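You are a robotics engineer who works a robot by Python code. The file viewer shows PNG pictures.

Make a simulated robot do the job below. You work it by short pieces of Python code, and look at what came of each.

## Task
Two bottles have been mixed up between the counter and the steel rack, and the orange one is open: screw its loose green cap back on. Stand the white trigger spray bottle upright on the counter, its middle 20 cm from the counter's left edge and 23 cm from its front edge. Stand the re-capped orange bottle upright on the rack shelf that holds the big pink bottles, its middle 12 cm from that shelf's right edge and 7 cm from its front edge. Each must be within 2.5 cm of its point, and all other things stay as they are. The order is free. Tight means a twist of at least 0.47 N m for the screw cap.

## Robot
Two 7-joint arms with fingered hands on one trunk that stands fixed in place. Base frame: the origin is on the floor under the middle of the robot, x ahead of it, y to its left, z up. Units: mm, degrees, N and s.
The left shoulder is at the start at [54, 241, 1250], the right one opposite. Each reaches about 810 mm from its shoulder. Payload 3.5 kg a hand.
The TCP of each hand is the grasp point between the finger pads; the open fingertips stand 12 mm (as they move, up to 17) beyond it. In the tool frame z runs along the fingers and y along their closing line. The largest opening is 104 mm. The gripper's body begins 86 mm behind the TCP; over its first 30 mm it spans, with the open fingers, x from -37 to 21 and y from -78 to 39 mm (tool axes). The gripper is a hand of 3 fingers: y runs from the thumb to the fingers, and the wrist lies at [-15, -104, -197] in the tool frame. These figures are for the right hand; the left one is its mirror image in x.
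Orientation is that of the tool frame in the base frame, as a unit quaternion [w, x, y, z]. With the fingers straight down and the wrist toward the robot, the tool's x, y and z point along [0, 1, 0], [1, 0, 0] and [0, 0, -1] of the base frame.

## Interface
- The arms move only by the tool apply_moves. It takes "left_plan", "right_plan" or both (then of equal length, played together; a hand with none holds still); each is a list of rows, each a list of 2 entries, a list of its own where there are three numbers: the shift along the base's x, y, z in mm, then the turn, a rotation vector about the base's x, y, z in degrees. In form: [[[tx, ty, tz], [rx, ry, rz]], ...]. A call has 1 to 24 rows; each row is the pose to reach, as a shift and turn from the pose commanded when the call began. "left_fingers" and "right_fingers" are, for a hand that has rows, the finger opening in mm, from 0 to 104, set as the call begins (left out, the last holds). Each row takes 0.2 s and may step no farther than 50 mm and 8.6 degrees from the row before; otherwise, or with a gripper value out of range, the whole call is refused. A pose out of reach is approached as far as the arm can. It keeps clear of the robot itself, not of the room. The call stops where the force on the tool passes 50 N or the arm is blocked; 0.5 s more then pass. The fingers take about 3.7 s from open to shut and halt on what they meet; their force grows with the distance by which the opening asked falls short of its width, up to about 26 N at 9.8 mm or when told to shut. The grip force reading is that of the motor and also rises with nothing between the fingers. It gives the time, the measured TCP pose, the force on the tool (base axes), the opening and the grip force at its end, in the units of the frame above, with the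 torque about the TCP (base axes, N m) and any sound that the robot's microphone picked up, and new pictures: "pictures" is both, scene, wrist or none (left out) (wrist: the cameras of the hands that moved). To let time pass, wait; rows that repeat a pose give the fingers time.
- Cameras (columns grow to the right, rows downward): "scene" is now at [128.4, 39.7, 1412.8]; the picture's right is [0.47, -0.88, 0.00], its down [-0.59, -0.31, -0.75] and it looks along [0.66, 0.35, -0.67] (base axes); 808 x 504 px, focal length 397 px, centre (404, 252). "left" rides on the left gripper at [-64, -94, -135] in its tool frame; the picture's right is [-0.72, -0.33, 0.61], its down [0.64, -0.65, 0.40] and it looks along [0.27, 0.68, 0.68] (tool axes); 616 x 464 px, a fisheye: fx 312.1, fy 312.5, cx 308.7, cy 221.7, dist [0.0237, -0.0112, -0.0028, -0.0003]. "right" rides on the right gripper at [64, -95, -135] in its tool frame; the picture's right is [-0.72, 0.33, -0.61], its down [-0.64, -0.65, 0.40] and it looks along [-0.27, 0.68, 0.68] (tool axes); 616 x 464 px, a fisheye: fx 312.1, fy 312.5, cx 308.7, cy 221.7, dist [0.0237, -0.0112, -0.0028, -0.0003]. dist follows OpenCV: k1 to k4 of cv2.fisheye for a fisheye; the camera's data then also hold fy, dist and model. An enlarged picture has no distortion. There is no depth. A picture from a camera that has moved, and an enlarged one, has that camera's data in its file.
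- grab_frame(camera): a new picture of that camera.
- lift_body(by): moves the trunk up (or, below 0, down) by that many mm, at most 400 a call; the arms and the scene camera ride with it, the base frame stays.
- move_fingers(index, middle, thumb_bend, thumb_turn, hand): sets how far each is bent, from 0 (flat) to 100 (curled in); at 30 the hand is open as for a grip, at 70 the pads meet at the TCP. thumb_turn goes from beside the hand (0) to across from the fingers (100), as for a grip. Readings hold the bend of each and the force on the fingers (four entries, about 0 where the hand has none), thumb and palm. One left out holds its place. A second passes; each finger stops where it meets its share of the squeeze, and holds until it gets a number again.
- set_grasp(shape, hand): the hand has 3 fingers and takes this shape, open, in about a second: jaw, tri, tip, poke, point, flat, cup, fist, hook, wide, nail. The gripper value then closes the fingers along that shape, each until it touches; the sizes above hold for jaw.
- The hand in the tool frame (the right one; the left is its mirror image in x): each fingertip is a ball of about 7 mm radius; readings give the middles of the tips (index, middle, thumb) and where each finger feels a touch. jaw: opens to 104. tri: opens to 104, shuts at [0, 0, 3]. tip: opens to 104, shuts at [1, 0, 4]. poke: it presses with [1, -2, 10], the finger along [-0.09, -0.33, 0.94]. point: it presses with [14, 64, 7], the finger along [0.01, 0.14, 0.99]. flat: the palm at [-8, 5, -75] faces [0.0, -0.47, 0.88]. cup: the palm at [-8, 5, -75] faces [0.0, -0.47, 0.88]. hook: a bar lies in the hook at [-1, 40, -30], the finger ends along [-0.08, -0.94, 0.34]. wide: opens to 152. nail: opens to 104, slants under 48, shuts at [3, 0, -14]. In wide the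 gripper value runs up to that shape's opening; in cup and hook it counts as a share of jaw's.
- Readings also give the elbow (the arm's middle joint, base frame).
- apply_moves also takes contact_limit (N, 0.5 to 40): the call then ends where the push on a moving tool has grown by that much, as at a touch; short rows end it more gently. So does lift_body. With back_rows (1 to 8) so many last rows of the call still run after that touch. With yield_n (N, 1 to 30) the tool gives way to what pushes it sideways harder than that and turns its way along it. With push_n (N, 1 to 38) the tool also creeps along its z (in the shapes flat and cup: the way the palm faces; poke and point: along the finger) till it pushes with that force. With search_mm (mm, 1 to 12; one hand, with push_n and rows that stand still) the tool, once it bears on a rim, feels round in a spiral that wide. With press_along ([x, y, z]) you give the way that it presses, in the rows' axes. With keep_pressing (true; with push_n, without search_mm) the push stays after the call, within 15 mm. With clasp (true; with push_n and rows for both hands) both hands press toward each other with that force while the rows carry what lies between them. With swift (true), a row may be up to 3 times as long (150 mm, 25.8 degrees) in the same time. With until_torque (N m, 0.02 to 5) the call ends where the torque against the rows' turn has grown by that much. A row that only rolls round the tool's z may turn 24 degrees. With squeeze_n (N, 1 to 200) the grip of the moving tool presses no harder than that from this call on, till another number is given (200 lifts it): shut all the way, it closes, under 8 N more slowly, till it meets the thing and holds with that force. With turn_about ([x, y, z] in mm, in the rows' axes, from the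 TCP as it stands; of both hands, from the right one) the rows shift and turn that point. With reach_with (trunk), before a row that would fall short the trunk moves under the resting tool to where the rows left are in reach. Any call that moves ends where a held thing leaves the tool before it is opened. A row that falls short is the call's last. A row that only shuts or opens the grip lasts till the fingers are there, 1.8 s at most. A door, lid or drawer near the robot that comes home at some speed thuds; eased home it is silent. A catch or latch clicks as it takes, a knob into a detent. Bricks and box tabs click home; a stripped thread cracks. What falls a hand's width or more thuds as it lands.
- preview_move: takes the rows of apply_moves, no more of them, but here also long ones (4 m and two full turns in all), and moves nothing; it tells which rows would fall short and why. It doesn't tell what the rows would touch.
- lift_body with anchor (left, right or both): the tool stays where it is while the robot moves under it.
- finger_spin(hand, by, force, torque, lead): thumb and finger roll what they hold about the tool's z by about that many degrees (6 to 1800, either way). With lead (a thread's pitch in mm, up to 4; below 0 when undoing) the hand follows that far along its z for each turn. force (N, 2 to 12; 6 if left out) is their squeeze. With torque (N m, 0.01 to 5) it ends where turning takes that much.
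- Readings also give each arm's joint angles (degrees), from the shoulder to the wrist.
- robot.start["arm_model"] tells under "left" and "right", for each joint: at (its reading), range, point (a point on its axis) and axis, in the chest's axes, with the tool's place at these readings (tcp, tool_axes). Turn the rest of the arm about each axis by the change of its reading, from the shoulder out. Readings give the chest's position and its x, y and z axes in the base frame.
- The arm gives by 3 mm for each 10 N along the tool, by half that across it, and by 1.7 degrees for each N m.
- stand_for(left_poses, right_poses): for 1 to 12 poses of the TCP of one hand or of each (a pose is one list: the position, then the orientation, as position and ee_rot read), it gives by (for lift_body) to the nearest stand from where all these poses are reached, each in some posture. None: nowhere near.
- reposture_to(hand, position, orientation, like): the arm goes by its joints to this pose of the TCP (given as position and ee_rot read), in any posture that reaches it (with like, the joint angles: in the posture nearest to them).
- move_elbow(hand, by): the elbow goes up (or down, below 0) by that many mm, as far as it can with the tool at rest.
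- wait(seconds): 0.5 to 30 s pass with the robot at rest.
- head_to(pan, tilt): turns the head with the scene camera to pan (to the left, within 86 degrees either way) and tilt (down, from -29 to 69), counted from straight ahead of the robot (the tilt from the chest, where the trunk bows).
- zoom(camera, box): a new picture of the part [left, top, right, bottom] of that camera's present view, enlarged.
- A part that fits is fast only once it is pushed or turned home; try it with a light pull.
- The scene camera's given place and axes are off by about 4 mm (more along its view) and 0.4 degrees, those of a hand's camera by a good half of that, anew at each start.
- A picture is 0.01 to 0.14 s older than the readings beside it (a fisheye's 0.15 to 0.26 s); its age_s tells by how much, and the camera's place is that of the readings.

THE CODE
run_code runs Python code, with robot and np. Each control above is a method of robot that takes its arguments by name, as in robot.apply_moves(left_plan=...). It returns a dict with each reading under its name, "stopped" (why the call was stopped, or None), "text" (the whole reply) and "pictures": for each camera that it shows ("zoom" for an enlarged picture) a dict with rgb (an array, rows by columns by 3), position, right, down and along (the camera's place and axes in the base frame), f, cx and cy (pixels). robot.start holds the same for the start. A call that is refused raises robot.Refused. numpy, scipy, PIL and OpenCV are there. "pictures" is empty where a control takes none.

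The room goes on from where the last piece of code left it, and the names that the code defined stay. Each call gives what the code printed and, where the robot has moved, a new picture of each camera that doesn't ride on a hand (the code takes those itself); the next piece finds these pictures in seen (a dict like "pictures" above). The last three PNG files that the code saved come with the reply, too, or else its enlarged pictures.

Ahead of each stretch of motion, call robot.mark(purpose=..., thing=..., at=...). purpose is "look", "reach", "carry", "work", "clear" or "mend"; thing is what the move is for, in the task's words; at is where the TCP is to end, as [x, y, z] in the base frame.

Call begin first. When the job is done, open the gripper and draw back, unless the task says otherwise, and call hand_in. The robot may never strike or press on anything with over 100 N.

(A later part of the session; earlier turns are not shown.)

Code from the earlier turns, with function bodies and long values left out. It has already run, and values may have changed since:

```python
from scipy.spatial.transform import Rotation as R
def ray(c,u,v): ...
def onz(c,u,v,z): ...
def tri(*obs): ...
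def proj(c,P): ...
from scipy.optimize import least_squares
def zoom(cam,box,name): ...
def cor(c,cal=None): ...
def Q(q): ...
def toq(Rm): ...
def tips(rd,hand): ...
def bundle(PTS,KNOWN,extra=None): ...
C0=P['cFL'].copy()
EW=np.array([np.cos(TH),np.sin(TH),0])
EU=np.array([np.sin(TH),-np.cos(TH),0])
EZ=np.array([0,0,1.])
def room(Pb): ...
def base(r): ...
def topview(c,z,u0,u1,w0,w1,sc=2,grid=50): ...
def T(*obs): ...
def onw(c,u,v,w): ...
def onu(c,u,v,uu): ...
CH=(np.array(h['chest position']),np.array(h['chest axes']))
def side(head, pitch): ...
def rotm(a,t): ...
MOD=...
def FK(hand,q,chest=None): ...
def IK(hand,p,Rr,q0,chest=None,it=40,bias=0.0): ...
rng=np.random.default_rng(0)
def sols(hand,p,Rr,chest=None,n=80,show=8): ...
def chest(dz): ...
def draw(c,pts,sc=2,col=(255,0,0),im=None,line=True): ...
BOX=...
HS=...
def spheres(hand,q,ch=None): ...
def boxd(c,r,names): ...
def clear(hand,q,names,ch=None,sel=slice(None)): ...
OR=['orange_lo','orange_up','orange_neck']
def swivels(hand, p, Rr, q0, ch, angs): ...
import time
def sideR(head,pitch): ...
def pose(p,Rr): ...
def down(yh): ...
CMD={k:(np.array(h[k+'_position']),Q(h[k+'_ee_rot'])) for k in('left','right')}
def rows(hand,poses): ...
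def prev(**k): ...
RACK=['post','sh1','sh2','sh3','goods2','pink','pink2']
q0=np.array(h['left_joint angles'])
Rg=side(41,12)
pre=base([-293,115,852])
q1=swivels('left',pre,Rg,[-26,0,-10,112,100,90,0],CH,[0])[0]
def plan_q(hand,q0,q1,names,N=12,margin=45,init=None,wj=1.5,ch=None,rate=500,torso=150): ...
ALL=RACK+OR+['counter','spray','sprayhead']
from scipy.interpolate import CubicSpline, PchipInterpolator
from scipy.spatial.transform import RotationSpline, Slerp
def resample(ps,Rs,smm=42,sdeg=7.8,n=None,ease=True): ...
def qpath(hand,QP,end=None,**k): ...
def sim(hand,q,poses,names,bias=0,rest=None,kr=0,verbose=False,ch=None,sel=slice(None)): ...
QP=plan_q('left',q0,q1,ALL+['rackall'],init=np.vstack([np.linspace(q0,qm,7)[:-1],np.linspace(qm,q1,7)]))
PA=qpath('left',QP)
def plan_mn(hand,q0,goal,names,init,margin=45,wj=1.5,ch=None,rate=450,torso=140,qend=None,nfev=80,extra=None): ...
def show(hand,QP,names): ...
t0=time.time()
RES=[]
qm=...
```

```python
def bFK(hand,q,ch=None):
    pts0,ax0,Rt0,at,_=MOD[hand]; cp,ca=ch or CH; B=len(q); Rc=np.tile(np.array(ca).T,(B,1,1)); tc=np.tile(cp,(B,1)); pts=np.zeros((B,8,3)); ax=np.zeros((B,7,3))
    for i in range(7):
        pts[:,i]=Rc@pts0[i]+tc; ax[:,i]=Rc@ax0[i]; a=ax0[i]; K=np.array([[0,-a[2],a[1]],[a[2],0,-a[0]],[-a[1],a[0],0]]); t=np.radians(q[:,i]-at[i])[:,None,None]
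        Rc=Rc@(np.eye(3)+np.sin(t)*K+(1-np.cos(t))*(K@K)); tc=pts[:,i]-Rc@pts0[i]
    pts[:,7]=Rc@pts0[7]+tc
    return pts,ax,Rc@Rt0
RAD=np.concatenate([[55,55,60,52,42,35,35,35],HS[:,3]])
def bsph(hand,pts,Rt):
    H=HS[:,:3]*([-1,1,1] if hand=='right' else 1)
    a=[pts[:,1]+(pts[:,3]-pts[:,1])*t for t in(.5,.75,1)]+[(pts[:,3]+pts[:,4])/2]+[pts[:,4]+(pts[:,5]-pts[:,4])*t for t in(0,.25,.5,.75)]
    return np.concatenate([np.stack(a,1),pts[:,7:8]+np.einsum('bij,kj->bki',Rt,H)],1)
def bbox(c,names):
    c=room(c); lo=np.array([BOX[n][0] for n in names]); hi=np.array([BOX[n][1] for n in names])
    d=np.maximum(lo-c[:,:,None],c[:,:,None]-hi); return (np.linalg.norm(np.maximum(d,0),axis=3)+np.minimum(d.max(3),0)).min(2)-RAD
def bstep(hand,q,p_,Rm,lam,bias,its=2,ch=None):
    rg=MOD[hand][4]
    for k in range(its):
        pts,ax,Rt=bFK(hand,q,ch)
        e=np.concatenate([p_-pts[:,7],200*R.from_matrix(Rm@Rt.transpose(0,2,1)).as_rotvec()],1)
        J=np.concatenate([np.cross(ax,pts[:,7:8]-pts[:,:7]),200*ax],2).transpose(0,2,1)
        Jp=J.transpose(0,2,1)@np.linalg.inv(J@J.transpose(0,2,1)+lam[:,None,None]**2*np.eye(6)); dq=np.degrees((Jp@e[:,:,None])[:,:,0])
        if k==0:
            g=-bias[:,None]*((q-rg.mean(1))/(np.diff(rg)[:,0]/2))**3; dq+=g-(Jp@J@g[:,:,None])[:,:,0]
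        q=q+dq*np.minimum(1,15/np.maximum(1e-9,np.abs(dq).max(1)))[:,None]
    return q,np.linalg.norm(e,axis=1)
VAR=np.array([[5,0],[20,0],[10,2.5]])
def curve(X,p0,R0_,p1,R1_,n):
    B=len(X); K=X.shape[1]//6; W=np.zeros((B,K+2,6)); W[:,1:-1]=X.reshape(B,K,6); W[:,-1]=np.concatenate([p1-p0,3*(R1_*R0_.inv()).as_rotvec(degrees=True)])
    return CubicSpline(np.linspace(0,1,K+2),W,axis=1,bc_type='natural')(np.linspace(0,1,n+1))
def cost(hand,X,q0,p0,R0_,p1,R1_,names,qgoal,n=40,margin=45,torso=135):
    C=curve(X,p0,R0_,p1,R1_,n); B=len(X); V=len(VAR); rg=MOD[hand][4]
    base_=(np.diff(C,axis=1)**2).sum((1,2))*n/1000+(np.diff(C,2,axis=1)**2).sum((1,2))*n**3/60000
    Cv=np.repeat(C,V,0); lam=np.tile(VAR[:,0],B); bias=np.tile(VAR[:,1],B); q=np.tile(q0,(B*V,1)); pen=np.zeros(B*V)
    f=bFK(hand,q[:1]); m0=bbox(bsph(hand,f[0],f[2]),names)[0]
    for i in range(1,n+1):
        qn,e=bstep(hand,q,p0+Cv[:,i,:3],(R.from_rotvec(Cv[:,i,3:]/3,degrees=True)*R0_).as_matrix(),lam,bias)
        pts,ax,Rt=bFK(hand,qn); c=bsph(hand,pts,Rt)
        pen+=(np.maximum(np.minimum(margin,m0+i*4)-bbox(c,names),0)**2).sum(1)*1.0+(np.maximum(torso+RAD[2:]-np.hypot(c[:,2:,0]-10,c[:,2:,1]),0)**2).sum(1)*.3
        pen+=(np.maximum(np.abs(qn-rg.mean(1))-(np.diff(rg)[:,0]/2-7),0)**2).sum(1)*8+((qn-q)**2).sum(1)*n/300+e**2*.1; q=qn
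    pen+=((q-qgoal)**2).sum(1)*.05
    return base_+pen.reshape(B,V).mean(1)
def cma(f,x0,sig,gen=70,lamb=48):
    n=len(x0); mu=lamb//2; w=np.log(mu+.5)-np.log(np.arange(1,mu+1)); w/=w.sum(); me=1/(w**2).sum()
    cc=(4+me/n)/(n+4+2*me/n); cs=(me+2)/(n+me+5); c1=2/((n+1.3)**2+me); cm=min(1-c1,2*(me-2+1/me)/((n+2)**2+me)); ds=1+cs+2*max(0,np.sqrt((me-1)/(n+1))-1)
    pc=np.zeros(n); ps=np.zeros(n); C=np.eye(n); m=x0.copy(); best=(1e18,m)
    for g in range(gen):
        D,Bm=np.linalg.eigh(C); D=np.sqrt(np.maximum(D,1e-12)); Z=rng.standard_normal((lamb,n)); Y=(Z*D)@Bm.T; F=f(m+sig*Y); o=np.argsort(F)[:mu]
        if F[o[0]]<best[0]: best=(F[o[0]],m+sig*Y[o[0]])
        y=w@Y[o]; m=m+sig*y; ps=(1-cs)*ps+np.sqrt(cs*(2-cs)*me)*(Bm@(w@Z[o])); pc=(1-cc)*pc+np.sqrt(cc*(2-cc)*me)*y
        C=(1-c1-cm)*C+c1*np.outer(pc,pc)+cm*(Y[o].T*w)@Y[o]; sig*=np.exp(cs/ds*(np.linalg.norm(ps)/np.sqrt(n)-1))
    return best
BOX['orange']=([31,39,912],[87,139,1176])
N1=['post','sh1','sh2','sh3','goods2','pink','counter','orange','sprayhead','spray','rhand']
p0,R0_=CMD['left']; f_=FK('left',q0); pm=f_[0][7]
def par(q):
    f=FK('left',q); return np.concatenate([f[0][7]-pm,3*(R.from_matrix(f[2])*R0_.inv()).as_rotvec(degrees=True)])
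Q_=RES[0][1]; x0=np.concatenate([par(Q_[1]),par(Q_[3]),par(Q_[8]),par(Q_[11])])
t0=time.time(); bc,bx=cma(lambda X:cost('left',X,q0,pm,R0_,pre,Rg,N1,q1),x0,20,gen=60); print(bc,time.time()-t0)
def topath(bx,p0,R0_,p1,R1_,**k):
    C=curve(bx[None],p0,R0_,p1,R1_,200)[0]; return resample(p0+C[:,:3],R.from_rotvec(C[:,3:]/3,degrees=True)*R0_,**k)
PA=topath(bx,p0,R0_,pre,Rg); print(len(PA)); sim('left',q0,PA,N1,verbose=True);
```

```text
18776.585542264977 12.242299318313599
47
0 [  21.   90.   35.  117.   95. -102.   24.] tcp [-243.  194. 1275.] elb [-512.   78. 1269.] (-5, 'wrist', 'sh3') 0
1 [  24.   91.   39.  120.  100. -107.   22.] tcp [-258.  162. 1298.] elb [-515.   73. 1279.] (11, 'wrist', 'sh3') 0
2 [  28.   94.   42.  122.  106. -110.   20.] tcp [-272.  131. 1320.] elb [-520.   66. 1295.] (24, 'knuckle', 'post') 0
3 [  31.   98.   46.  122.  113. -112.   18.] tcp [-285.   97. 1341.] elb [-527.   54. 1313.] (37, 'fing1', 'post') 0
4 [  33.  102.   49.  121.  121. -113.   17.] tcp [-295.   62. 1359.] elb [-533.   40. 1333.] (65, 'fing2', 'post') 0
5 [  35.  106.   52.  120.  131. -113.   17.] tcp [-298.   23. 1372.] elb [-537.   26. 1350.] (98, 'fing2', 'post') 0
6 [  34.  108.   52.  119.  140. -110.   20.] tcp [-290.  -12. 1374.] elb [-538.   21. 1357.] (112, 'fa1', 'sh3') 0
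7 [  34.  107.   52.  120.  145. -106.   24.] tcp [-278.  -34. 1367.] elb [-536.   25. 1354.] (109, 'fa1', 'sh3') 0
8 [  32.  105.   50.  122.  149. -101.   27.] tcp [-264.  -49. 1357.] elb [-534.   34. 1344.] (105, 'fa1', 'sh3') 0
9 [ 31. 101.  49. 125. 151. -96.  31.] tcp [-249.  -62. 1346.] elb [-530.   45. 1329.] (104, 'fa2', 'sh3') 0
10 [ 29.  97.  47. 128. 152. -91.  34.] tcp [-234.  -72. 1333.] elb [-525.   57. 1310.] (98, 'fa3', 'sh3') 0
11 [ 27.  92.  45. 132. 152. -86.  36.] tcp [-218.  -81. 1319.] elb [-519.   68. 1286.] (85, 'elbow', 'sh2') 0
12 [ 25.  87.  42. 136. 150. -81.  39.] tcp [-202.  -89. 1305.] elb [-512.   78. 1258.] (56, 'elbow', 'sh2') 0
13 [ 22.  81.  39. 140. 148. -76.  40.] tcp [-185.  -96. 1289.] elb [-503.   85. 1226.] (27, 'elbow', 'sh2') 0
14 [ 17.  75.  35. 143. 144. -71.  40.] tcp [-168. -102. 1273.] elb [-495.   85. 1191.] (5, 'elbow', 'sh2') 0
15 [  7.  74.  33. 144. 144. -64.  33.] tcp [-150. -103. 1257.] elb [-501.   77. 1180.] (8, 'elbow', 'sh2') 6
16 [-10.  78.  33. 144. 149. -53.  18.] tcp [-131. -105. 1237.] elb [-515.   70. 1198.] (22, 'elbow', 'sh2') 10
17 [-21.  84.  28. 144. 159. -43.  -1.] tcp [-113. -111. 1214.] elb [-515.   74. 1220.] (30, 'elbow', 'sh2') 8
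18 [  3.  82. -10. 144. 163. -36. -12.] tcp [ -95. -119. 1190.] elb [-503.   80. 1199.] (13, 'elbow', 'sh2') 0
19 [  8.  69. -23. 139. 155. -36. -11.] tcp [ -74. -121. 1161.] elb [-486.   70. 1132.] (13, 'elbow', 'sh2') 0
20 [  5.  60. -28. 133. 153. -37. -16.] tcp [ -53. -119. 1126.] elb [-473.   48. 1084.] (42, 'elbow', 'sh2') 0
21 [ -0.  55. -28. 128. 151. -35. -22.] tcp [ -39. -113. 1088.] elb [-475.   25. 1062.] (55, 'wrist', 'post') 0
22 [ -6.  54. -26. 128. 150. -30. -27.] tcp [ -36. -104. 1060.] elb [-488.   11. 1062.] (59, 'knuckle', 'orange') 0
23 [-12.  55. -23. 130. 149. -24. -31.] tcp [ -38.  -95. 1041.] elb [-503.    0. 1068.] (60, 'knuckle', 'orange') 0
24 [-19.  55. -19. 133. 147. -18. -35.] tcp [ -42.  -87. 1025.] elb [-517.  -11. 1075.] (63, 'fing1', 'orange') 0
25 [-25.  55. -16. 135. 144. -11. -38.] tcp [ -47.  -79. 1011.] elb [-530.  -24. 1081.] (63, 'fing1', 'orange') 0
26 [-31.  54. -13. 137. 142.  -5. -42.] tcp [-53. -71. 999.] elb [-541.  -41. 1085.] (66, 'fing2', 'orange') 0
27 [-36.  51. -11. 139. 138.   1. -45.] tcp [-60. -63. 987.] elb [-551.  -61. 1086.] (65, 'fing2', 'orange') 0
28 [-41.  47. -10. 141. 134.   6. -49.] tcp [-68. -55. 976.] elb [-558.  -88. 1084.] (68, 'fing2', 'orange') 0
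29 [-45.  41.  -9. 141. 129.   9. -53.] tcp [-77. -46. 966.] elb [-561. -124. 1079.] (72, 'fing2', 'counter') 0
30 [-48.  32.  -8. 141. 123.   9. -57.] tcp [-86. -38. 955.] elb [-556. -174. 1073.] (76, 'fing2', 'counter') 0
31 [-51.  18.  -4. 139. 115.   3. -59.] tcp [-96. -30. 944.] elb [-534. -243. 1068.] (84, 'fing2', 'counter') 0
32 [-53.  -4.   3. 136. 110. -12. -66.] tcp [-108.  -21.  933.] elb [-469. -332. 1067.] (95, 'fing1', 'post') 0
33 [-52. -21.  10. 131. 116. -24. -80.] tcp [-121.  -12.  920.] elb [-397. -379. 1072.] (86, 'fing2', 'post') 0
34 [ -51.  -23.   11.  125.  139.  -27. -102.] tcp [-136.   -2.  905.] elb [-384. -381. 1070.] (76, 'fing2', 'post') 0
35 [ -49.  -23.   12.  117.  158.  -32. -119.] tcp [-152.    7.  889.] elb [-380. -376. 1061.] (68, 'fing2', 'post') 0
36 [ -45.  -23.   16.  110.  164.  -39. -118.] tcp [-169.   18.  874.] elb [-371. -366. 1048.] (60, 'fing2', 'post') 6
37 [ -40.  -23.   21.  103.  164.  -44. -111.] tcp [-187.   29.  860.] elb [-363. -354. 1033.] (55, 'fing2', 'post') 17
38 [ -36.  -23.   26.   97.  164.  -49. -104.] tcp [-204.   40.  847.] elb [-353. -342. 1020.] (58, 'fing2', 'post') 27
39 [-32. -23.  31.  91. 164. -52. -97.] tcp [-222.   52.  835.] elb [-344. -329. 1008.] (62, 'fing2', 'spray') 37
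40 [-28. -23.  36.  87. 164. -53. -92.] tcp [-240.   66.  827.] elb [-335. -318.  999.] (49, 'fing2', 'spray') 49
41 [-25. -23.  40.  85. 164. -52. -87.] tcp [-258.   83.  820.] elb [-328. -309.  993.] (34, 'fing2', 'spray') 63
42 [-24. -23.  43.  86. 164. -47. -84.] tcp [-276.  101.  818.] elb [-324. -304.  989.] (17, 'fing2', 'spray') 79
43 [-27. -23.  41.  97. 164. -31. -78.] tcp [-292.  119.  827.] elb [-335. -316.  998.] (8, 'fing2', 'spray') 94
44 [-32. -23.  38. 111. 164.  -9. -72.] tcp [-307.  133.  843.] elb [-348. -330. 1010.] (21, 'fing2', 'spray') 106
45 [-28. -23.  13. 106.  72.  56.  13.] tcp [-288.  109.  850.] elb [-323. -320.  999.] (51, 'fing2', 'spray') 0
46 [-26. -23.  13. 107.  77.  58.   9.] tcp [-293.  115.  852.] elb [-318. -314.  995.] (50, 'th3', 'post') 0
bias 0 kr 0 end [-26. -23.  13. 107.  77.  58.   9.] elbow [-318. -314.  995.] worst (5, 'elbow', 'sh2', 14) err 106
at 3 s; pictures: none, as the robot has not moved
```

```python
Rg=sideR(44.8,15); pre=base([-287,115,862])
print('pre'); sols('left',pre,Rg,n=40,show=4)
print('grasp'); sols('left',base([-287,219,836]),Rg,n=40,show=4)
q1=np.array([-10,25,10,110,-70,-50,-10.])
def wp(r,Rr): return np.concatenate([base(r)-p0,3*(Rr*R0_.inv()).as_rotvec(degrees=True)])
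x0=np.concatenate([wp([-215,80,1225],down(-30)),wp([-150,20,1030],down(-45)),wp([-230,40,880],sideR(45,55))])
t0=time.time(); bc,bx=cma(lambda X:cost('left',X,q0,pm,R0_,pre,Rg,N1,q1),x0,20,gen=110); print(bc,time.time()-t0)
PA=topath(bx,p0,R0_,pre,Rg); print(len(PA)); sim('left',q0,PA,N1,verbose=True)
for b in(2,8,20): sim('left',q0,PA,N1,bias=b)
for kr in(.02,.1): sim('left',q0,PA,N1,rest=q0,kr=kr); sim('left',q0,PA,N1,rest=MOD['left'][4].mean(1),kr=kr)
print(prev(left=PA[:24]))
```

```text
pre
   [-46.  -8.  29. 120. 121. -24. 171.] elbow [-446. -322. 1041.] wrist [-392.  -72.  928.]
   [ -53.   11.   15.  120. -164.  -14.  104.] elbow [-526. -270. 1073.] wrist [-391.  -72.  928.]
   [137. 113. 147. 120. -86. -68.  52.] elbow [-562.  -16. 1143.] wrist [-391.  -72.  928.]
   [  8.  76. -94. 120. -77. -87.  55.] elbow [-511.   55. 1147.] wrist [-391.  -72.  928.]
   [  46.   70. -138.  120.  110.  100. -121.] elbow [-464.   91. 1144.] wrist [-392.  -71.  928.]
   [  22.   75. -109.  120.  105.   91. -124.] elbow [-498.   67. 1147.] wrist [-392.  -72.  928.]
   [ -16.   75.  -66.  120.  100.   81. -126.] elbow [-532.   32. 1147.] wrist [-391.  -72.  928.]
grasp
   [   4.  -21.   75.  105.   75.  -68. -172.] elbow [-253. -205.  957.] wrist [-392.   32.  902.]
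   [-33.  11.  27. 105. 129. -16. 172.] elbow [-477. -214. 1004.] wrist [-392.   32.  902.]
   [  56.   -5.  137.  105.   30. -115.  154.] elbow [-151.    4. 1042.] wrist [-392.   32.  902.]
   [  63.   70. -146.  105.  -63.  -87.   75.] elbow [-447.  109. 1165.] wrist [-391.   32.  902.]
   [-18.  -9.  49. 105. -89.  43.  12.] elbow [-362. -239.  964.] wrist [-391.   32.  902.]
   [-38.  21.  19. 105.   1.  11. -53.] elbow [-514. -186. 1027.] wrist [-391.   32.  902.]
   [ 151.  110.  147.  105.   98.   57. -115.] elbow [-541.   13. 1137.] wrist [-392.   33.  902.]
   [  39.   76. -116.  105.  111.   78. -109.] elbow [-483.   85. 1161.] wrist [-392.   32.  902.]
7857.548735002109 23.59755516052246
35
0 [  21.   87.   36.  118.   92. -102.   27.] tcp [-241.  200. 1276.] elb [-510.   80. 1256.] (2, 'wrist', 'sh3') 0
1 [  26.   84.   42.  124.   90. -107.   31.] tcp [-251.  181. 1299.] elb [-508.   82. 1244.] (24, 'wrist', 'sh3') 0
2 [  29.   83.   47.  129.   89. -110.   35.] tcp [-260.  161. 1324.] elb [-508.   82. 1243.] (37, 'fing1', 'post') 0
3 [  33.   85.   51.  133.   91. -111.   39.] tcp [-269.  138. 1350.] elb [-512.   78. 1252.] (44, 'fing2', 'post') 0
4 [  37.   89.   55.  135.   94. -111.   43.] tcp [-274.  109. 1377.] elb [-522.   68. 1273.] (36, 'knuckle', 'sh3') 0
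5 [  38.   97.   56.  135.  101. -107.   44.] tcp [-266.   77. 1397.] elb [-534.   48. 1307.] (44, 'fing2', 'post') 0
6 [  36.  102.   55.  132.  107. -103.   42.] tcp [-251.   59. 1397.] elb [-538.   35. 1331.] (39, 'fing2', 'post') 0
7 [ 33. 106.  55. 130. 112. -99.  38.] tcp [-236.   49. 1392.] elb [-536.   27. 1350.] (42, 'fing2', 'post') 0
8 [ 29. 109.  54. 128. 116. -96.  35.] tcp [-221.   41. 1385.] elb [-531.   23. 1368.] (52, 'fing2', 'post') 0
9 [ 25. 113.  53. 127. 120. -94.  30.] tcp [-207.   35. 1375.] elb [-523.   20. 1384.] (61, 'fing2', 'post') 0
10 [ 21. 116.  53. 125. 124. -91.  26.] tcp [-193.   29. 1363.] elb [-513.   20. 1400.] (71, 'fing2', 'post') 0
11 [ 16. 119.  53. 124. 127. -89.  22.] tcp [-180.   25. 1349.] elb [-500.   21. 1414.] (81, 'fing2', 'post') 0
12 [ 11. 122.  52. 123. 130. -87.  17.] tcp [-168.   21. 1333.] elb [-484.   25. 1427.] (81, 'fa0', 'sh3') 0
13 [  5. 124.  52. 123. 132. -85.  13.] tcp [-155.   18. 1314.] elb [-466.   31. 1438.] (72, 'fa0', 'sh3') 0
14 [ -0. 127.  52. 123. 134. -83.   9.] tcp [-144.   15. 1291.] elb [-446.   39. 1446.] (62, 'fa0', 'sh3') 0
15 [ -7. 129.  51. 123. 135. -81.   4.] tcp [-135.   14. 1260.] elb [-424.   50. 1448.] (52, 'knuckle', 'rhand') 0
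16 [-13. 130.  50. 125. 133. -77.   0.] tcp [-130.   14. 1221.] elb [-405.   64. 1443.] (43, 'elbow', 'sh3') 0
17 [-18. 129.  47. 129. 130. -72.  -2.] tcp [-131.   15. 1180.] elb [-397.   78. 1431.] (42, 'elbow', 'sh3') 0
18 [-22. 127.  44. 133. 124. -68.  -3.] tcp [-137.   18. 1139.] elb [-398.   91. 1414.] (46, 'fa3', 'post') 0
19 [-25. 123.  39. 136. 116. -63.  -3.] tcp [-145.   22. 1100.] elb [-406.  101. 1393.] (42, 'fa4', 'post') 0
20 [-27. 118.  34. 140. 107. -59.  -2.] tcp [-157.   26. 1061.] elb [-420.  108. 1367.] (39, 'wrist', 'post') 0
21 [-29. 112.  27. 142.  96. -56.  -2.] tcp [-170.   32. 1022.] elb [-442.  111. 1336.] (34, 'wrist', 'post') 0
22 [-30. 102.  20. 144.  83. -55.  -3.] tcp [-184.   38.  984.] elb [-473.  104. 1293.] (37, 'wrist', 'post') 0
23 [-30.  84.  15. 144.  72. -61. -11.] tcp [-201.   44.  947.] elb [-517.   71. 1215.] (23, 'fa1', 'sh2') 0
24 [-39.  67.  20. 142.  62. -63. -23.] tcp [-218.   52.  911.] elb [-550.   10. 1152.] (39, 'wrist', 'sh2') 0
25 [-48.  56.  23. 139.  56. -54. -34.] tcp [-236.   61.  876.] elb [-571.  -47. 1133.] (55, 'wrist', 'sh2') 0
26 [-53.  48.  22. 136.  50. -44. -43.] tcp [-252.   70.  851.] elb [-582.  -91. 1126.] (62, 'fing2', 'post') 0
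27 [-56.  42.  21. 134.  44. -34. -48.] tcp [-263.   77.  838.] elb [-585. -126. 1122.] (55, 'fing2', 'post') 0
28 [-57.  36.  20. 132.  37. -27. -53.] tcp [-270.   84.  833.] elb [-583. -158. 1116.] (51, 'fing2', 'post') 0
29 [-58.  30.  19. 131.  32. -19. -56.] tcp [-276.   91.  833.] elb [-576. -188. 1109.] (47, 'fing2', 'post') 0
30 [-57.  25.  18. 129.  26. -12. -60.] tcp [-279.   96.  836.] elb [-567. -214. 1101.] (44, 'fing2', 'post') 0
31 [-57.  20.  17. 127.  22.  -5. -64.] tcp [-282.  102.  842.] elb [-555. -237. 1093.] (42, 'fing2', 'post') 0
32 [-56.  16.  16. 125.  18.   2. -68.] tcp [-284.  107.  850.] elb [-543. -254. 1085.] (40, 'fing2', 'post') 0
33 [-54.  12.  16. 122.  14.  10. -71.] tcp [-286.  112.  858.] elb [-530. -267. 1077.] (38, 'fing2', 'post') 0
34 [-53.  11.  16. 120.  13.  14. -73.] tcp [-287.  115.  862.] elb [-524. -272. 1072.] (38, 'fing2', 'post') 0
bias 0 kr 0 end [-53.  11.  16. 120.  13.  14. -73.] elbow [-524. -272. 1072.] worst (23, 'fa1', 'sh2', 23) err 0
bias 2 kr 0 end [-53.  11.  16. 120.  16.  14. -76.] elbow [-526. -270. 1073.] worst (22, 'fa1', 'sh2', 23) err 0
bias 8 kr 0 end [-54.  12.  15. 120.  21.  14. -80.] elbow [-529. -266. 1075.] worst (22, 'fa1', 'sh2', 23) err 0
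bias 20 kr 0 end [-54.  13.  14. 120.  24.  15. -83.] elbow [-531. -263. 1076.] worst (22, 'fa1', 'sh2', 23) err 0
bias 0 kr 0.02 end [-53.  10.  16. 120.  10.  14. -71.] elbow [-522. -273. 1071.] worst (23, 'fa1', 'sh2', 23) err 0
bias 0 kr 0.02 end [ -0.  76. -84. 120. -78. -85.  55.] elbow [-518.   48. 1147.] worst (25, 'elbow', 'sh2', 31) err 0
bias 0 kr 0.1 end [-53.   9.  17. 120.   3.  13. -64.] elbow [-517. -278. 1069.] worst (23, 'fa1', 'sh2', 23) err 0
bias 0 kr 0.1 end [-19.  74. -63. 120. -80. -80.  54.] elbow [-534.   29. 1146.] worst (31, 'elbow', 'sh2', 30) err 0
every row is in reach
at 3 s; pictures: scene
```

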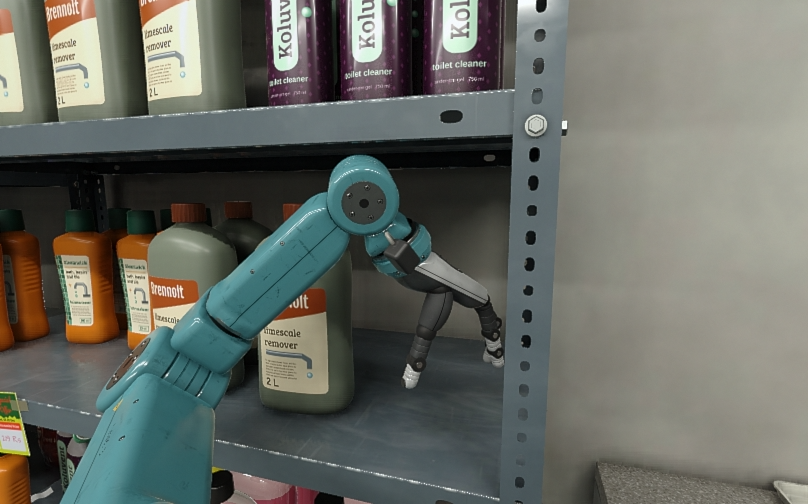

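```python
def cost2(X,pre,Rg,qgoal,margin=55,torso=135,ret=False):
    B=len(X); hand='left'; rg=MOD[hand][4]; q=np.tile(q0,(B,1)); lam=np.full(B,8.); bias=np.zeros(B); traj=[q]
    for i in range(1,9):
        q,e=bstep(hand,q,pm+X[:,:3]*i/8,(R.from_rotvec(X[:,3:6]/3*i/8,degrees=True)*R0_).as_matrix(),lam,bias); traj.append(q)
    qa=q; qb=X[:,6:13]/3
    for i in range(1,25): traj.append(qa+(qb-qa)*i/24)
    pts,_,Rt=bFK(hand,qb); pb=pts[:,7]; Rb=R.from_matrix(Rt); rv=(Rg*Rb.inv()).as_rotvec(); q=qb
    for i in range(1,7):
        q,e=bstep(hand,q,pb+(pre-pb)*i/6,(R.from_rotvec(rv*i/6)*Rb).as_matrix(),lam,bias); traj.append(q)
    Tq=np.stack(traj,1); n=Tq.shape[1]
    if ret: return Tq
    pts,ax,Rt=bFK(hand,Tq.reshape(-1,7)); c=bsph(hand,pts,Rt); D=bbox(c,N1).reshape(B,n,-1); c=c.reshape(B,n,-1,3); tcp=pts[:,7].reshape(B,n,3)
    k=np.arange(n)[None,:,None]; m=np.minimum(np.minimum(margin,D[:,:1]+k*5),np.maximum(D[:,-1:],35)+(n-1-k)*3)
    pen=(np.maximum(m-D,0)**2).sum((1,2))+(np.maximum(torso+RAD[2:]-np.hypot(c[:,:,2:,0]-10,c[:,:,2:,1]),0)**2).sum((1,2))*.3
    pen+=(np.maximum(np.abs(Tq-rg.mean(1))-(np.diff(rg)[:,0]/2-8),0)**2).sum((1,2))*8+((q-qgoal)**2).sum(1)*.1+e**2
    pen+=np.maximum(np.minimum(tcp[:,8,2],tcp[:,32,2])-25-tcp[:,8:33,2].min(1),0)**2+np.maximum(35-np.abs(qb[:,5]),0)**2*10
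    return pen+2*np.linalg.norm(np.diff(tcp,axis=1),axis=2).sum(1)+1.5*np.linalg.norm(np.diff(Tq,axis=1),axis=2).sum(1)
Rg=side(41,12); pre=base([-293,115,852]); q1=np.array([-26,0,-8,107,95,82,8.])
OUT=[]
for x0 in (np.concatenate([par(QP[2]),3*QP[10]]),np.concatenate([par(QP[3]),3*QP[10]]),np.concatenate([wp([-200,30,1280],down(-30)),3*np.array([-46,13,-17,119,75,53,3])])):
    bc,bx=cma(lambda X:cost2(X,pre,Rg,q1),x0,20,gen=120); Tq=cost2(bx[None],pre,Rg,q1,ret=True)[0]; OUT.append((bc,bx,Tq)); print(bc,bx[3:6]/3); show('left',Tq[::2],N1)
```

```text
.  89.  33. 115.  94. -99.  25.] tcp [-235.  209. 1264.] elb [-511.   79. 1267.] wr [-320.  145. 1461.] (4, 'wrist', 'sh3')
[  24.   87.   39.  124.   93. -107.   58.] tcp [-233.  168. 1292.] elb [-510.   80. 1256.] wr [-334.   86. 1474.] (22, 'wrist', 'sh3')
[  28.   91.   44.  131.   98. -113.   95.] tcp [-231.  127. 1321.] elb [-518.   71. 1279.] wr [-336.   20. 1486.] (41, 'fing2', 'post')
[  31.  102.   47.  136.  109. -113.  133.] tcp [-229.   87. 1350.] elb [-530.   43. 1334.] wr [-324.  -46. 1502.] (60, 'fing2', 'post')
[  33.  118.   49.  134.  122. -111.  167.] tcp [-227.   46. 1378.] elb [-534.  -11. 1402.] wr [-301. -106. 1525.] (88, 'fing2', 'post')
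[ 26. 120.  45. 135. 125. -99. 149.] tcp [-180.   32. 1332.] elb [-518.   -1. 1414.] wr [-265.  -74. 1510.] (52, 'fing2', 'post')
[ 19. 122.  41. 136. 128. -88. 131.] tcp [-146.   12. 1288.] elb [-500.   11. 1423.] wr [-233.  -43. 1486.] (48, 'knuckle', 'post')
[ 12. 123.  37. 137. 131. -76. 113.] tcp [-121.  -12. 1249.] elb [-482.   24. 1430.] wr [-206.  -16. 1456.] (55, 'knuckle', 'post')
[  5. 125.  33. 138. 133. -64.  95.] tcp [-104.  -34. 1215.] elb [-462.   38. 1434.] wr [-184.    6. 1419.] (70, 'elbow', 'sh3')
[ -2. 126.  29. 139. 136. -53.  77.] tcp [ -91.  -53. 1184.] elb [-442.   53. 1434.] wr [-169.   24. 1379.] (58, 'elbow', 'sh3')
[ -9. 128.  26. 140. 139. -41.  59.] tcp [ -80.  -66. 1154.] elb [-422.   67. 1431.] wr [-160.   37. 1336.] (50, 'elbow', 'sh3')
[-16. 129.  22. 141. 142. -30.  41.] tcp [ -73.  -74. 1122.] elb [-401.   82. 1424.] wr [-158.   45. 1292.] (45, 'elbow', 'sh3')
[-24. 131.  18. 142. 144. -18.  23.] tcp [ -68.  -76. 1087.] elb [-382.   95. 1415.] wr [-162.   47. 1248.] (45, 'fa4', 'post')
[-31. 133.  14. 143. 147.  -6.   5.] tcp [ -69.  -73. 1046.] elb [-363.  108. 1401.] wr [-171.   44. 1207.] (46, 'fa4', 'post')
[-38. 134.  10. 143. 150.   5. -13.] tcp [ -79.  -65. 1002.] elb [-345.  120. 1385.] wr [-186.   37. 1170.] (49, 'fa3', 'post')
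[-45. 136.   6. 144. 153.  17. -31.] tcp [-101.  -54.  956.] elb [-328.  131. 1366.] wr [-206.   27. 1137.] (53, 'fa3', 'sh2')
[-52. 137.   2. 145. 156.  28. -49.] tcp [-135.  -40.  913.] elb [-313.  139. 1344.] wr [-229.   13. 1109.] (45, 'fa2', 'sh2')
[-57.  82. -20. 140. 108.  54. -36.] tcp [-190.    0.  896.] elb [-546.   36. 1200.] wr [-364.  -71. 1016.] (54, 'elbow', 'sh2')
[-45.  35. -25. 119.  89.  73.  -9.] tcp [-241.   62.  872.] elb [-553. -158. 1067.] wr [-324. -143.  906.] (39, 'fing2', 'sprayhead')
[-26.   8. -13. 107. 100.  91.   8.] tcp [-293.  115.  853.] elb [-429. -217.  979.] wr [-202.  -88.  879.] (50, 'th3', 'post')
32972.241057676336 [ -71.762  -47.918 -110.78 ]
[ 19.  89.  33. 115.  94. -99.  25.] tcp [-235.  209. 1264.] elb [-511.   79. 1267.] wr [-320.  145. 1461.] (4, 'wrist', 'sh3')
[   6.   29.   51.  146.   90. -108.    6.] tcp [-183.   68. 1105.] elb [-415.  -15.  997.] wr [-350.   73. 1255.] (18, 'knuckle', 'post')
[ -17.   -9.   37.  134.   87. -105.  -54.] tcp [-130.  -64.  950.] elb [-356. -235.  962.] wr [-314.   32. 1034.] (84, 'wrist', 'sprayhead')
[ -12.   -9.   16.   80.   79. -110. -109.] tcp [ -82. -203.  780.] elb [-325. -220.  955.] wr [-210.  -21.  796.] (116, 'wrist', 'post')
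[  14.   -6.    4.   20.   72. -105. -149.] tcp [ -66. -269.  705.] elb [-239. -119.  956.] wr [-147.  -61.  698.] (112, 'wrist', 'counter')
[  10.   -5.    2.   26.   77.  -93. -136.] tcp [ -59. -255.  670.] elb [-258. -129.  951.] wr [-164.  -60.  697.] (127, 'wrist', 'counter')
[   6.   -3.   -1.   32.   83.  -81. -122.] tcp [ -53. -237.  642.] elb [-278. -139.  948.] wr [-179.  -61.  698.] (136, 'j7', 'counter')
[   2.   -2.   -3.   38.   89.  -70. -109.] tcp [ -49. -215.  621.] elb [-298. -149.  946.] wr [-194.  -64.  700.] (133, 'flange', 'counter')
[ -2.   0.  -5.  44.  94. -58. -96.] tcp [ -46. -192.  608.] elb [-318. -159.  946.] wr [-207.  -70.  705.] (112, 'palm2', 'counter')
[ -6.   2.  -8.  50. 100. -46. -83.] tcp [ -45. -169.  602.] elb [-338. -169.  948.] wr [-218.  -79.  711.] (84, 'knuckle', 'counter')
[-10.   3. -10.  56. 106. -35. -70.] tcp [ -48. -147.  601.] elb [-357. -179.  951.] wr [-228.  -90.  720.] (62, 'knuckle', 'counter')
[-14.   5. -13.  62. 111. -23. -57.] tcp [ -54. -126.  603.] elb [-377. -189.  956.] wr [-237. -102.  730.] (55, 'fing1', 'counter')
[-18.   6. -15.  68. 117. -12. -43.] tcp [ -66. -108.  608.] elb [-396. -199.  963.] wr [-246. -117.  741.] (58, 'fing2', 'counter')
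[-22.   8. -17.  74. 123.  -0. -30.] tcp [-85. -94. 613.] elb [-415. -208.  971.] wr [-253. -134.  755.] (80, 'fing2', 'counter')
[-26.   9. -20.  80. 128.  12. -17.] tcp [-110.  -86.  618.] elb [-434. -216.  980.] wr [-260. -152.  771.] (118, 'fing2', 'counter')
[-30.  11. -22.  86. 134.  23.  -4.] tcp [-142.  -86.  623.] elb [-451. -224.  992.] wr [-266. -170.  789.] (154, 'th3', 'counter')
[-34.  12. -25.  92. 139.  35.   9.] tcp [-181.  -96.  627.] elb [-468. -232. 1004.] wr [-272. -190.  809.] (172, 'th3', 'counter')
[-40.   5. -18. 105. 122.  54.  10.] tcp [-218.  -26.  702.] elb [-461. -272. 1017.] wr [-248. -184.  857.] (141, 'fing2', 'sh1')
[-37.   0. -13. 109. 106.  70.   9.] tcp [-256.   45.  777.] elb [-434. -280. 1006.] wr [-221. -152.  877.] (74, 'fing2', 'sh1')
[-27.  -1.  -6. 107.  94.  82.   7.] tcp [-293.  115.  852.] elb [-404. -252.  980.] wr [-202.  -88.  878.] (50, 'th3', 'post')
9060.180971323047 [ 77.511  99.976 204.702]
[ 19.  89.  33. 115.  94. -99.  25.] tcp [-235.  209. 1264.] elb [-511.   79. 1267.] wr [-320.  145. 1461.] (4, 'wrist', 'sh3')
[   8.  116.   28.  135.  105. -118.   85.] tcp [-288.  104. 1221.] elb [-487.   52. 1394.] wr [-208.   44. 1421.] (35, 'fing2', 'sh2')
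[  -9.  135.    8.  140.  140. -112.  139.] tcp [-342.  -27. 1168.] elb [-404.   58. 1450.] wr [-176.   64. 1287.] (28, 'wrist', 'post')
[-10. 130. -43. 144. 146. -91. 160.] tcp [-397. -144. 1116.] elb [-437.   71. 1416.] wr [-332.   66. 1157.] (31, 'wrist', 'sh2')
[ -15.  114. -103.  130.  158.  -65.  142.] tcp [-461. -262. 1068.] elb [-495.   73. 1343.] wr [-558.  -65. 1108.] (92, 'elbow', 'goods2')
[-18. 109. -99. 129. 154. -54. 129.] tcp [-474. -272. 1025.] elb [-502.   77. 1318.] wr [-552.  -71. 1085.] (87, 'fa1', 'sh2')
[-21. 104. -94. 128. 149. -43. 116.] tcp [-479. -278.  983.] elb [-509.   76. 1292.] wr [-545.  -80. 1063.] (73, 'fa0', 'sh2')
[-25. 100. -90. 127. 145. -32. 103.] tcp [-476. -283.  942.] elb [-518.   72. 1267.] wr [-537.  -92. 1041.] (61, 'fa0', 'sh2')
[-28.  95. -85. 126. 140. -21.  90.] tcp [-465. -285.  904.] elb [-526.   65. 1244.] wr [-528. -106. 1022.] (53, 'elbow', 'sh2')
[-32.  90. -81. 124. 136. -10.  77.] tcp [-448. -284.  868.] elb [-535.   54. 1222.] wr [-519. -121. 1005.] (47, 'elbow', 'sh2')
[-35.  85. -76. 123. 131.   1.  64.] tcp [-427. -280.  837.] elb [-543.   40. 1202.] wr [-509. -138.  989.] (51, 'elbow', 'sh2')
[-38.  80. -71. 122. 127.  11.  51.] tcp [-404. -270.  809.] elb [-552.   23. 1185.] wr [-499. -155.  976.] (62, 'elbow', 'sh2')
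[-42.  75. -67. 121. 122.  22.  39.] tcp [-382. -255.  787.] elb [-561.    4. 1170.] wr [-489. -172.  964.] (79, 'elbow', 'sh2')
[-45.  70. -62. 120. 118.  33.  26.] tcp [-364. -234.  769.] elb [-569.  -18. 1158.] wr [-480. -188.  955.] (101, 'elbow', 'sh2')
[-48.  65. -58. 118. 113.  44.  13.] tcp [-353. -206.  757.] elb [-576.  -41. 1149.] wr [-471. -204.  947.] (124, 'elbow', 'sh2')
[-52.  60. -53. 117. 109.  55.  -0.] tcp [-350. -174.  753.] elb [-582.  -66. 1143.] wr [-463. -219.  940.] (149, 'elbow', 'sh2')
[-55.  55. -49. 116. 104.  66. -13.] tcp [-360. -139.  757.] elb [-588.  -92. 1139.] wr [-457. -232.  935.] (175, 'elbow', 'sh2')
[-53.  45. -41. 116. 102.  80.   1.] tcp [-337.  -54.  789.] elb [-581. -134. 1112.] wr [-407. -226.  913.] (141, 'fing2', 'sh1')
[-43.  31. -32. 114. 105.  91.   7.] tcp [-315.   30.  820.] elb [-540. -175. 1053.] wr [-314. -183.  888.] (105, 'fing2', 'sh1')
[-23.  17. -21. 107. 107. 101.  11.] tcp [-293.  115.  852.] elb [-447. -177.  980.] wr [-202.  -88.  878.] (50, 'th3', 'post')
at 3 s; pictures: none, as the robot has not moved
```

```python
VAR=np.array([[6,0],[10,1.5]])
def curve3(X,n):
    B=len(X); W=np.zeros((B,4,6)); W[:,1:]=X[:,:18].reshape(B,3,6)
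    return CubicSpline(np.linspace(0,1,4),W,axis=1,bc_type='natural')(np.linspace(0,1,n+1))
def cost3(X,ret=False,n=24,margin=48,torso=140):
    hand='left'; C=curve3(X,n); B=len(X); V=len(VAR); rg=MOD[hand][4]
    base_=(np.diff(C,axis=1)**2).sum((1,2))*n/300+(np.diff(C,2,axis=1)**2).sum((1,2))*n**3/10000
    Cv=np.repeat(C,V,0); lam=np.tile(VAR[:,0],B); bias=np.tile(VAR[:,1],B); q=np.tile(q0,(B*V,1)); traj=[q]
    for i in range(1,n+1):
        q,e=bstep(hand,q,pm+Cv[:,i,:3],(R.from_rotvec(Cv[:,i,3:]/3,degrees=True)*R0_).as_matrix(),lam,bias); traj.append(q)
    qa=q; qb=np.repeat(X[:,18:25]/3,V,0)
    for i in range(1,13): traj.append(qa+(qb-qa)*i/12)
    pts,_,Rt=bFK(hand,qb); pb=pts[:,7]; Rb=R.from_matrix(Rt); rv=(Rg*Rb.inv()).as_rotvec(); q=qb
    for i in range(1,5):
        q,e=bstep(hand,q,pb+(pre-pb)*i/4,(R.from_rotvec(rv*i/4)*Rb).as_matrix(),lam,bias); traj.append(q)
    Tq=np.stack(traj,1); m_=Tq.shape[1]
    if ret: return Tq
    pts,ax,Rt=bFK(hand,Tq.reshape(-1,7)); c=bsph(hand,pts,Rt); D=bbox(c,N1).reshape(B*V,m_,-1); c=c.reshape(B*V,m_,-1,3); tcp=pts[:,7].reshape(B*V,m_,3)
    k=np.arange(m_)[None,:,None]; m=np.minimum(np.minimum(margin+15*(k>n),D[:,:1]+k*7),np.maximum(D[:,-1:],35)+(m_-1-k)*3)
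    pen=(np.maximum(m-D,0)**2).sum((1,2))+(np.maximum(torso+RAD[2:]-np.hypot(c[:,:,2:,0]-10,c[:,:,2:,1]),0)**2).sum((1,2))*.3
    pen+=(np.maximum(np.abs(Tq-rg.mean(1))-(np.diff(rg)[:,0]/2-5),0)**2).sum((1,2))*30+((q-q1)**2).sum(1)*.1+e**2
    pen+=np.maximum(np.minimum(tcp[:,n,2],tcp[:,n+12,2])-25-tcp[:,n:n+13,2].min(1),0)**2+np.maximum(45-qb[:,5],0)**2*10+(np.maximum(Tq[:,:n+1,5]+35,0)**2).sum(1)*5
    pen+=2*np.linalg.norm(np.diff(tcp[:,n:],axis=1),axis=2).sum(1)+1.5*np.linalg.norm(np.diff(Tq,axis=1),axis=2).sum(1)+np.degrees(np.linalg.norm(rv,axis=1))*5
    return base_+pen.reshape(B,V).mean(1)
Q_=RES[0][1]; OUT=[]
for x0 in (np.concatenate([wp([-200,70,1250],down(-15)),par(Q_[2])+[-30,30,30,0,0,0],par(Q_[3])+[-30,30,-30,0,0,0],3*Q_[13]]),
           np.concatenate([wp([-290,90,1270],down(-15)),par(QP[4]),par(QP[6]),3*QP[10]])):
    bc,bx=cma(cost3,x0,12,gen=150); Tq=cost3(bx[None],ret=True); OUT.append((bc,bx,Tq)); print(bc,(bx[:18].reshape(3,6)[:,3:]/3).round()); show('left',Tq[0][::2],N1)
```

```text
11093.758100796833 [[   3.  -24.    6.]
 [ -19.   16.  -37.]
 [-102.  -17.  -28.]]
[ 19.  89.  33. 115.  94. -99.  25.] tcp [-235.  209. 1264.] elb [-511.   79. 1267.] wr [-320.  145. 1461.] (4, 'wrist', 'sh3')
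[  27.   84.   43.  125.   91. -109.   34.] tcp [-255.  172. 1307.] elb [-508.   81. 1247.] wr [-354.   71. 1480.] (32, 'knuckle', 'post')
[  33.   86.   49.  130.   94. -112.   41.] tcp [-269.  135. 1346.] elb [-514.   76. 1260.] wr [-377.    7. 1494.] (44, 'fing2', 'post')
[  37.   92.   53.  132.   99. -111.   47.] tcp [-273.  100. 1373.] elb [-526.   62. 1286.] wr [-386.  -40. 1506.] (40, 'knuckle', 'sh3')
[  37.   99.   54.  131.  108. -107.   50.] tcp [-261.   65. 1385.] elb [-535.   44. 1316.] wr [-380.  -66. 1521.] (42, 'fing2', 'post')
[  32.  105.   53.  129.  118. -100.   48.] tcp [-231.   32. 1376.] elb [-535.   30. 1348.] wr [-352.  -65. 1537.] (53, 'fing2', 'post')
[ 23. 111.  51. 127. 129. -90.  41.] tcp [-191.    2. 1350.] elb [-520.   28. 1378.] wr [-301.  -39. 1539.] (88, 'knuckle', 'post')
[ 10. 115.  49. 128. 138. -79.  33.] tcp [-151.  -23. 1310.] elb [-495.   43. 1395.] wr [-244.   -2. 1512.] (78, 'fa1', 'sh3')
[ -2. 112.  47. 131. 142. -67.  25.] tcp [-123.  -44. 1259.] elb [-478.   69. 1379.] wr [-209.   37. 1449.] (56, 'fing1', 'rhand')
[-10.  98.  39. 139. 137. -56.  20.] tcp [-115.  -58. 1202.] elb [-495.   87. 1300.] wr [-221.   68. 1354.] (35, 'wrist', 'post')
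[-20.  65.  31. 144. 125. -57.  12.] tcp [-124.  -68. 1140.] elb [-528.   30. 1136.] wr [-268.   81. 1225.] (35, 'fa1', 'sh2')
[-33.  34.  24. 134. 129. -66. -16.] tcp [-143.  -73. 1076.] elb [-529. -116. 1041.] wr [-318.   66. 1070.] (47, 'wrist', 'sh2')
[-33.  15.  16. 109. 143. -82. -38.] tcp [-169.  -77. 1009.] elb [-484. -200. 1006.] wr [-342.   20.  906.] (99, 'wrist', 'sprayhead')
[-37.  13.  12. 113. 137. -61. -28.] tcp [-124.  -60.  975.] elb [-488. -223. 1015.] wr [-332.  -18.  904.] (95, 'knuckle', 'post')
[-41.  11.   7. 116. 130. -40. -19.] tcp [-102.  -38.  934.] elb [-491. -245. 1026.] wr [-323.  -55.  907.] (63, 'fing2', 'counter')
[-45.   8.   3. 120. 124. -19.  -9.] tcp [-105.  -16.  895.] elb [-493. -267. 1038.] wr [-315.  -91.  914.] (80, 'knuckle', 'post')
[-50.   6.  -1. 124. 118.   3.   0.] tcp [-134.    5.  867.] elb [-494. -289. 1053.] wr [-307. -124.  925.] (72, 'fing2', 'post')
[-54.   4.  -5. 127. 111.  24.  10.] tcp [-186.   18.  856.] elb [-495. -309. 1070.] wr [-300. -155.  940.] (75, 'fing2', 'post')
[-58.   1.  -9. 131. 105.  45.  19.] tcp [-253.   18.  866.] elb [-494. -328. 1088.] wr [-293. -182.  958.] (119, 'fing2', 'spray')
[-44.  -7.  -5. 123.  98.  59.  10.] tcp [-273.   66.  859.] elb [-430. -324. 1033.] wr [-243. -145.  927.] (79, 'fing2', 'spray')
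[-28. -11.   2. 107.  87.  71.   7.] tcp [-293.  115.  852.] elb [-370. -285.  985.] wr [-202.  -88.  878.] (50, 'th3', 'post')
13682.591754096582 [[ -58. -120.   -6.]
 [ -66. -107.   14.]
 [ -70.  -92.   51.]]
[ 19.  89.  33. 115.  94. -99.  25.] tcp [-235.  209. 1264.] elb [-511.   79. 1267.] wr [-320.  145. 1461.] (4, 'wrist', 'sh3')
[  25.   35.   74.  140.   87. -113.   13.] tcp [-265.  154. 1231.] elb [-390.   51. 1035.] wr [-451.   56. 1308.] (32, 'th3', 'sh2')
[  33.    4.  105.  137.  110. -108.   -6.] tcp [-292.  102. 1202.] elb [-254.  -21.  980.] wr [-486.   16. 1131.] (49, 'flange', 'sh2')
[  39.  -10.  120.  125.  131. -106.  -13.] tcp [-323.   56. 1175.] elb [-180.  -58.  991.] wr [-454.   -3. 1003.] (68, 'knuckle', 'sh2')
[  42.  -16.  127.  117.  144. -102.  -11.] tcp [-355.   19. 1152.] elb [-152.  -74. 1002.] wr [-420.  -18.  941.] (99, 'knuckle', 'sh2')
[ 40. -17. 130. 113. 150. -98.  -6.] tcp [-390.   -7. 1134.] elb [-158.  -87.  994.] wr [-423.  -42.  916.] (121, 'fing2', 'sh2')
[ 32. -14. 132. 110. 151. -97.  -2.] tcp [-426.  -23. 1122.] elb [-191. -103.  974.] wr [-461.  -74.  907.] (134, 'fing2', 'sh2')
[ 22. -10. 133. 105. 149. -97.   1.] tcp [-461.  -35. 1114.] elb [-240. -125.  955.] wr [-515. -110.  910.] (141, 'fing2', 'sh2')
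[ 12.  -8. 134. 101. 146. -99.   3.] tcp [-492.  -44. 1108.] elb [-287. -152.  947.] wr [-566. -148.  925.] (144, 'fing2', 'sh2')
[  4.  -7. 136.  98. 143. -99.   5.] tcp [-519.  -54. 1105.] elb [-320. -180.  948.] wr [-600. -184.  942.] (149, 'fing2', 'sh2')
[ -2.  -8. 137.  97. 141. -97.   7.] tcp [-542.  -64. 1103.] elb [-339. -206.  953.] wr [-618. -219.  961.] (157, 'fing2', 'sh2')
[ -7. -10. 139.  97. 138. -95.  11.] tcp [-563.  -76. 1103.] elb [-348. -231.  960.] wr [-626. -251.  979.] (167, 'fing2', 'sh2')
[-11. -12. 140.  98. 135. -91.  15.] tcp [-582.  -87. 1103.] elb [-352. -254.  968.] wr [-629. -280. 1000.] (180, 'fing2', 'sh2')
[-16. -13. 121. 101. 128. -63.  14.] tcp [-638.    8. 1084.] elb [-367. -268.  976.] wr [-638. -201. 1004.] (98, 'fing2', 'sh2')
[-22. -14. 102. 105. 122. -34.  14.] tcp [-660.   83. 1039.] elb [-380. -282.  986.] wr [-616. -132.  992.] (86, 'fing2', 'sh2')
[-28. -15.  83. 109. 116.  -6.  13.] tcp [-654.  122.  986.] elb [-389. -297.  997.] wr [-568.  -84.  970.] (61, 'fing2', 'pink')
[-33. -16.  64. 112. 109.  22.  13.] tcp [-628.  122.  942.] elb [-395. -313. 1009.] wr [-504.  -64.  943.] (66, 'th3', 'pink')
[-39. -16.  45. 116. 103.  51.  12.] tcp [-588.   85.  918.] elb [-399. -331. 1024.] wr [-430.  -73.  921.] (91, 'th3', 'pink')
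[-45. -17.  25. 120.  97.  79.  11.] tcp [-542.   15.  916.] elb [-401. -350. 1042.] wr [-355. -107.  912.] (150, 'th3', 'pink')
[-38. -16.  12. 116.  88.  75.  10.] tcp [-418.   65.  884.] elb [-383. -331. 1018.] wr [-272. -104.  897.] (93, 'th3', 'sprayhead')
[-28. -13.   4. 107.  85.  69.   7.] tcp [-293.  115.  852.] elb [-361. -291.  986.] wr [-202.  -88.  878.] (50, 'th3', 'post')
at 3 s; pictures: none, as the robot has not moved
```

```python
WL=np.array([15,-104,-197.])
def ori(yh,up=0,roll=0):
    D=down(yh); return R.from_rotvec(D.apply([0,1,0])*roll,degrees=True)*D*R.from_rotvec([-up,0,0],degrees=True)
def bywrist(w,Rr): return (base(w)-Rr.apply(WL),Rr)
def spline(start,wps,**k):
    ps=np.array([start[0]]+[w[0] for w in wps]); Rs=R.concatenate([start[1]]+[w[1] for w in wps])
    d=np.sqrt(np.linalg.norm(np.diff(ps,axis=0),axis=1)**2+(3*np.degrees((Rs[1:]*Rs[:-1].inv()).magnitude()))**2)+1e-6; S=np.concatenate([[0],np.cumsum(d)])
    t=np.linspace(0,S[-1],240); return resample(PchipInterpolator(S,room(ps))(t)@np.stack([EU,EW,EZ])+[C0[0],C0[1],0],RotationSpline(S,Rs)(t) if len(wps)>1 and False else smoothR(S,Rs,t),**k)
def smoothR(S,Rs,t):
    mid=Rs[len(Rs)//2]; rv=(Rs*mid.inv()).as_rotvec(); return R.from_rotvec(PchipInterpolator(S,rv)(t))*mid
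W1=[bywrist([-320,70,1450],ori(-15,5)),bywrist([-250,25,1410],ori(-40,10)),bywrist([-160,20,1280],ori(-60,10)),bywrist([-190,10,1120],ori(-60,25)),bywrist([-240,-20,1020],ori(-55,40))]
PA=spline((p0,R0_),W1); print(len(PA)); qs=sim('left',q0,PA,N1,verbose=True)
for b in(2,8): sim('left',q0,PA,N1,bias=b)
print(prev(left=PA[:24]))
```

```text
16
0 [  20.   87.   35.  118.   95. -101.   25.] tcp [-232.  189. 1264.] elb [-509.   81. 1256.] (7, 'wrist', 'sh3') 0
1 [  23.   84.   37.  125.   99. -102.   27.] tcp [-222.  150. 1264.] elb [-507.   83. 1243.] (-17, 'fing1', 'post') 0
2 [ 24.  84.  38. 131. 104. -99.  28.] tcp [-206.  113. 1263.] elb [-506.   83. 1242.] (-21, 'knuckle', 'post') 0
3 [ 24.  86.  37. 135. 108. -91.  28.] tcp [-182.   81. 1258.] elb [-508.   82. 1250.] (15, 'knuckle', 'post') 0
4 [ 23.  90.  33. 139. 111. -80.  26.] tcp [-153.   54. 1250.] elb [-512.   77. 1270.] (50, 'knuckle', 'post') 0
5 [ 19.  97.  30. 141. 113. -66.  23.] tcp [-122.   30. 1239.] elb [-513.   70. 1304.] (63, 'fing2', 'rhand') 0
6 [ 10. 105.  30. 143. 114. -52.  18.] tcp [ -94.   10. 1219.] elb [-503.   66. 1344.] (36, 'fing1', 'rhand') 0
7 [ -0. 112.  30. 144. 112. -40.  13.] tcp [ -69.   -4. 1190.] elb [-480.   71. 1371.] (22, 'knuckle', 'rhand') 0
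8 [-11. 118.  31. 144. 108. -29.  11.] tcp [ -49.  -15. 1157.] elb [-448.   82. 1390.] (18, 'knuckle', 'rhand') 2
9 [-19. 125.  29. 144.  98. -19.  16.] tcp [ -34.  -24. 1120.] elb [-411.   91. 1406.] (42, 'palm2', 'rhand') 3
10 [-43. 118.  46. 144.  77. -27.  27.] tcp [ -25.  -30. 1081.] elb [-400.  127. 1340.] (38, 'elbow', 'goods2') 8
11 [-66. 113.  57. 144.  57. -26.  32.] tcp [ -20.  -35. 1039.] elb [-406.  138. 1278.] (27, 'elbow', 'goods2') 10
12 [-66. 116.  39. 144.  -4. -19.  81.] tcp [ -21.  -44. 1000.] elb [-394.  142. 1275.] (23, 'elbow', 'goods2') 4
13 [-66. 130.  19. 141. -58. -39. 128.] tcp [-25. -56. 967.] elb [-332.  152. 1287.] (14, 'fa1', 'sh2') 0
14 [-66. 147.   5. 140. -69. -63. 142.] tcp [-36. -58. 957.] elb [-250.  144. 1303.] (9, 'elbow', 'post') 19
15 [-66. 147.   3. 140. -71. -65. 143.] tcp [-41. -57. 958.] elb [-251.  144. 1303.] (10, 'elbow', 'post') 34
bias 0 kr 0 end [-66. 147.   3. 140. -71. -65. 143.] elbow [-251.  144. 1303.] worst (-21, 'knuckle', 'post', 2) err 34
bias 2 kr 0 end [-66. 147.   3. 140. -71. -65. 143.] elbow [-251.  144. 1303.] worst (-21, 'knuckle', 'post', 2) err 34
bias 8 kr 0 end [-66. 147.   3. 140. -71. -65. 143.] elbow [-251.  144. 1303.] worst (-21, 'knuckle', 'post', 2) err 34
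left hand would fall short: row 9, 10, 11, 12, 13, 14, 15, 16 (row 9: joint 4 at its end (1 is at the shoulder); short by 21.0 mm and 2.0 degrees; another posture of the arm reaches the last pose; with reach_with the robot looks for a place from which the rows are in reach)
at 3 s; pictures: scene
```

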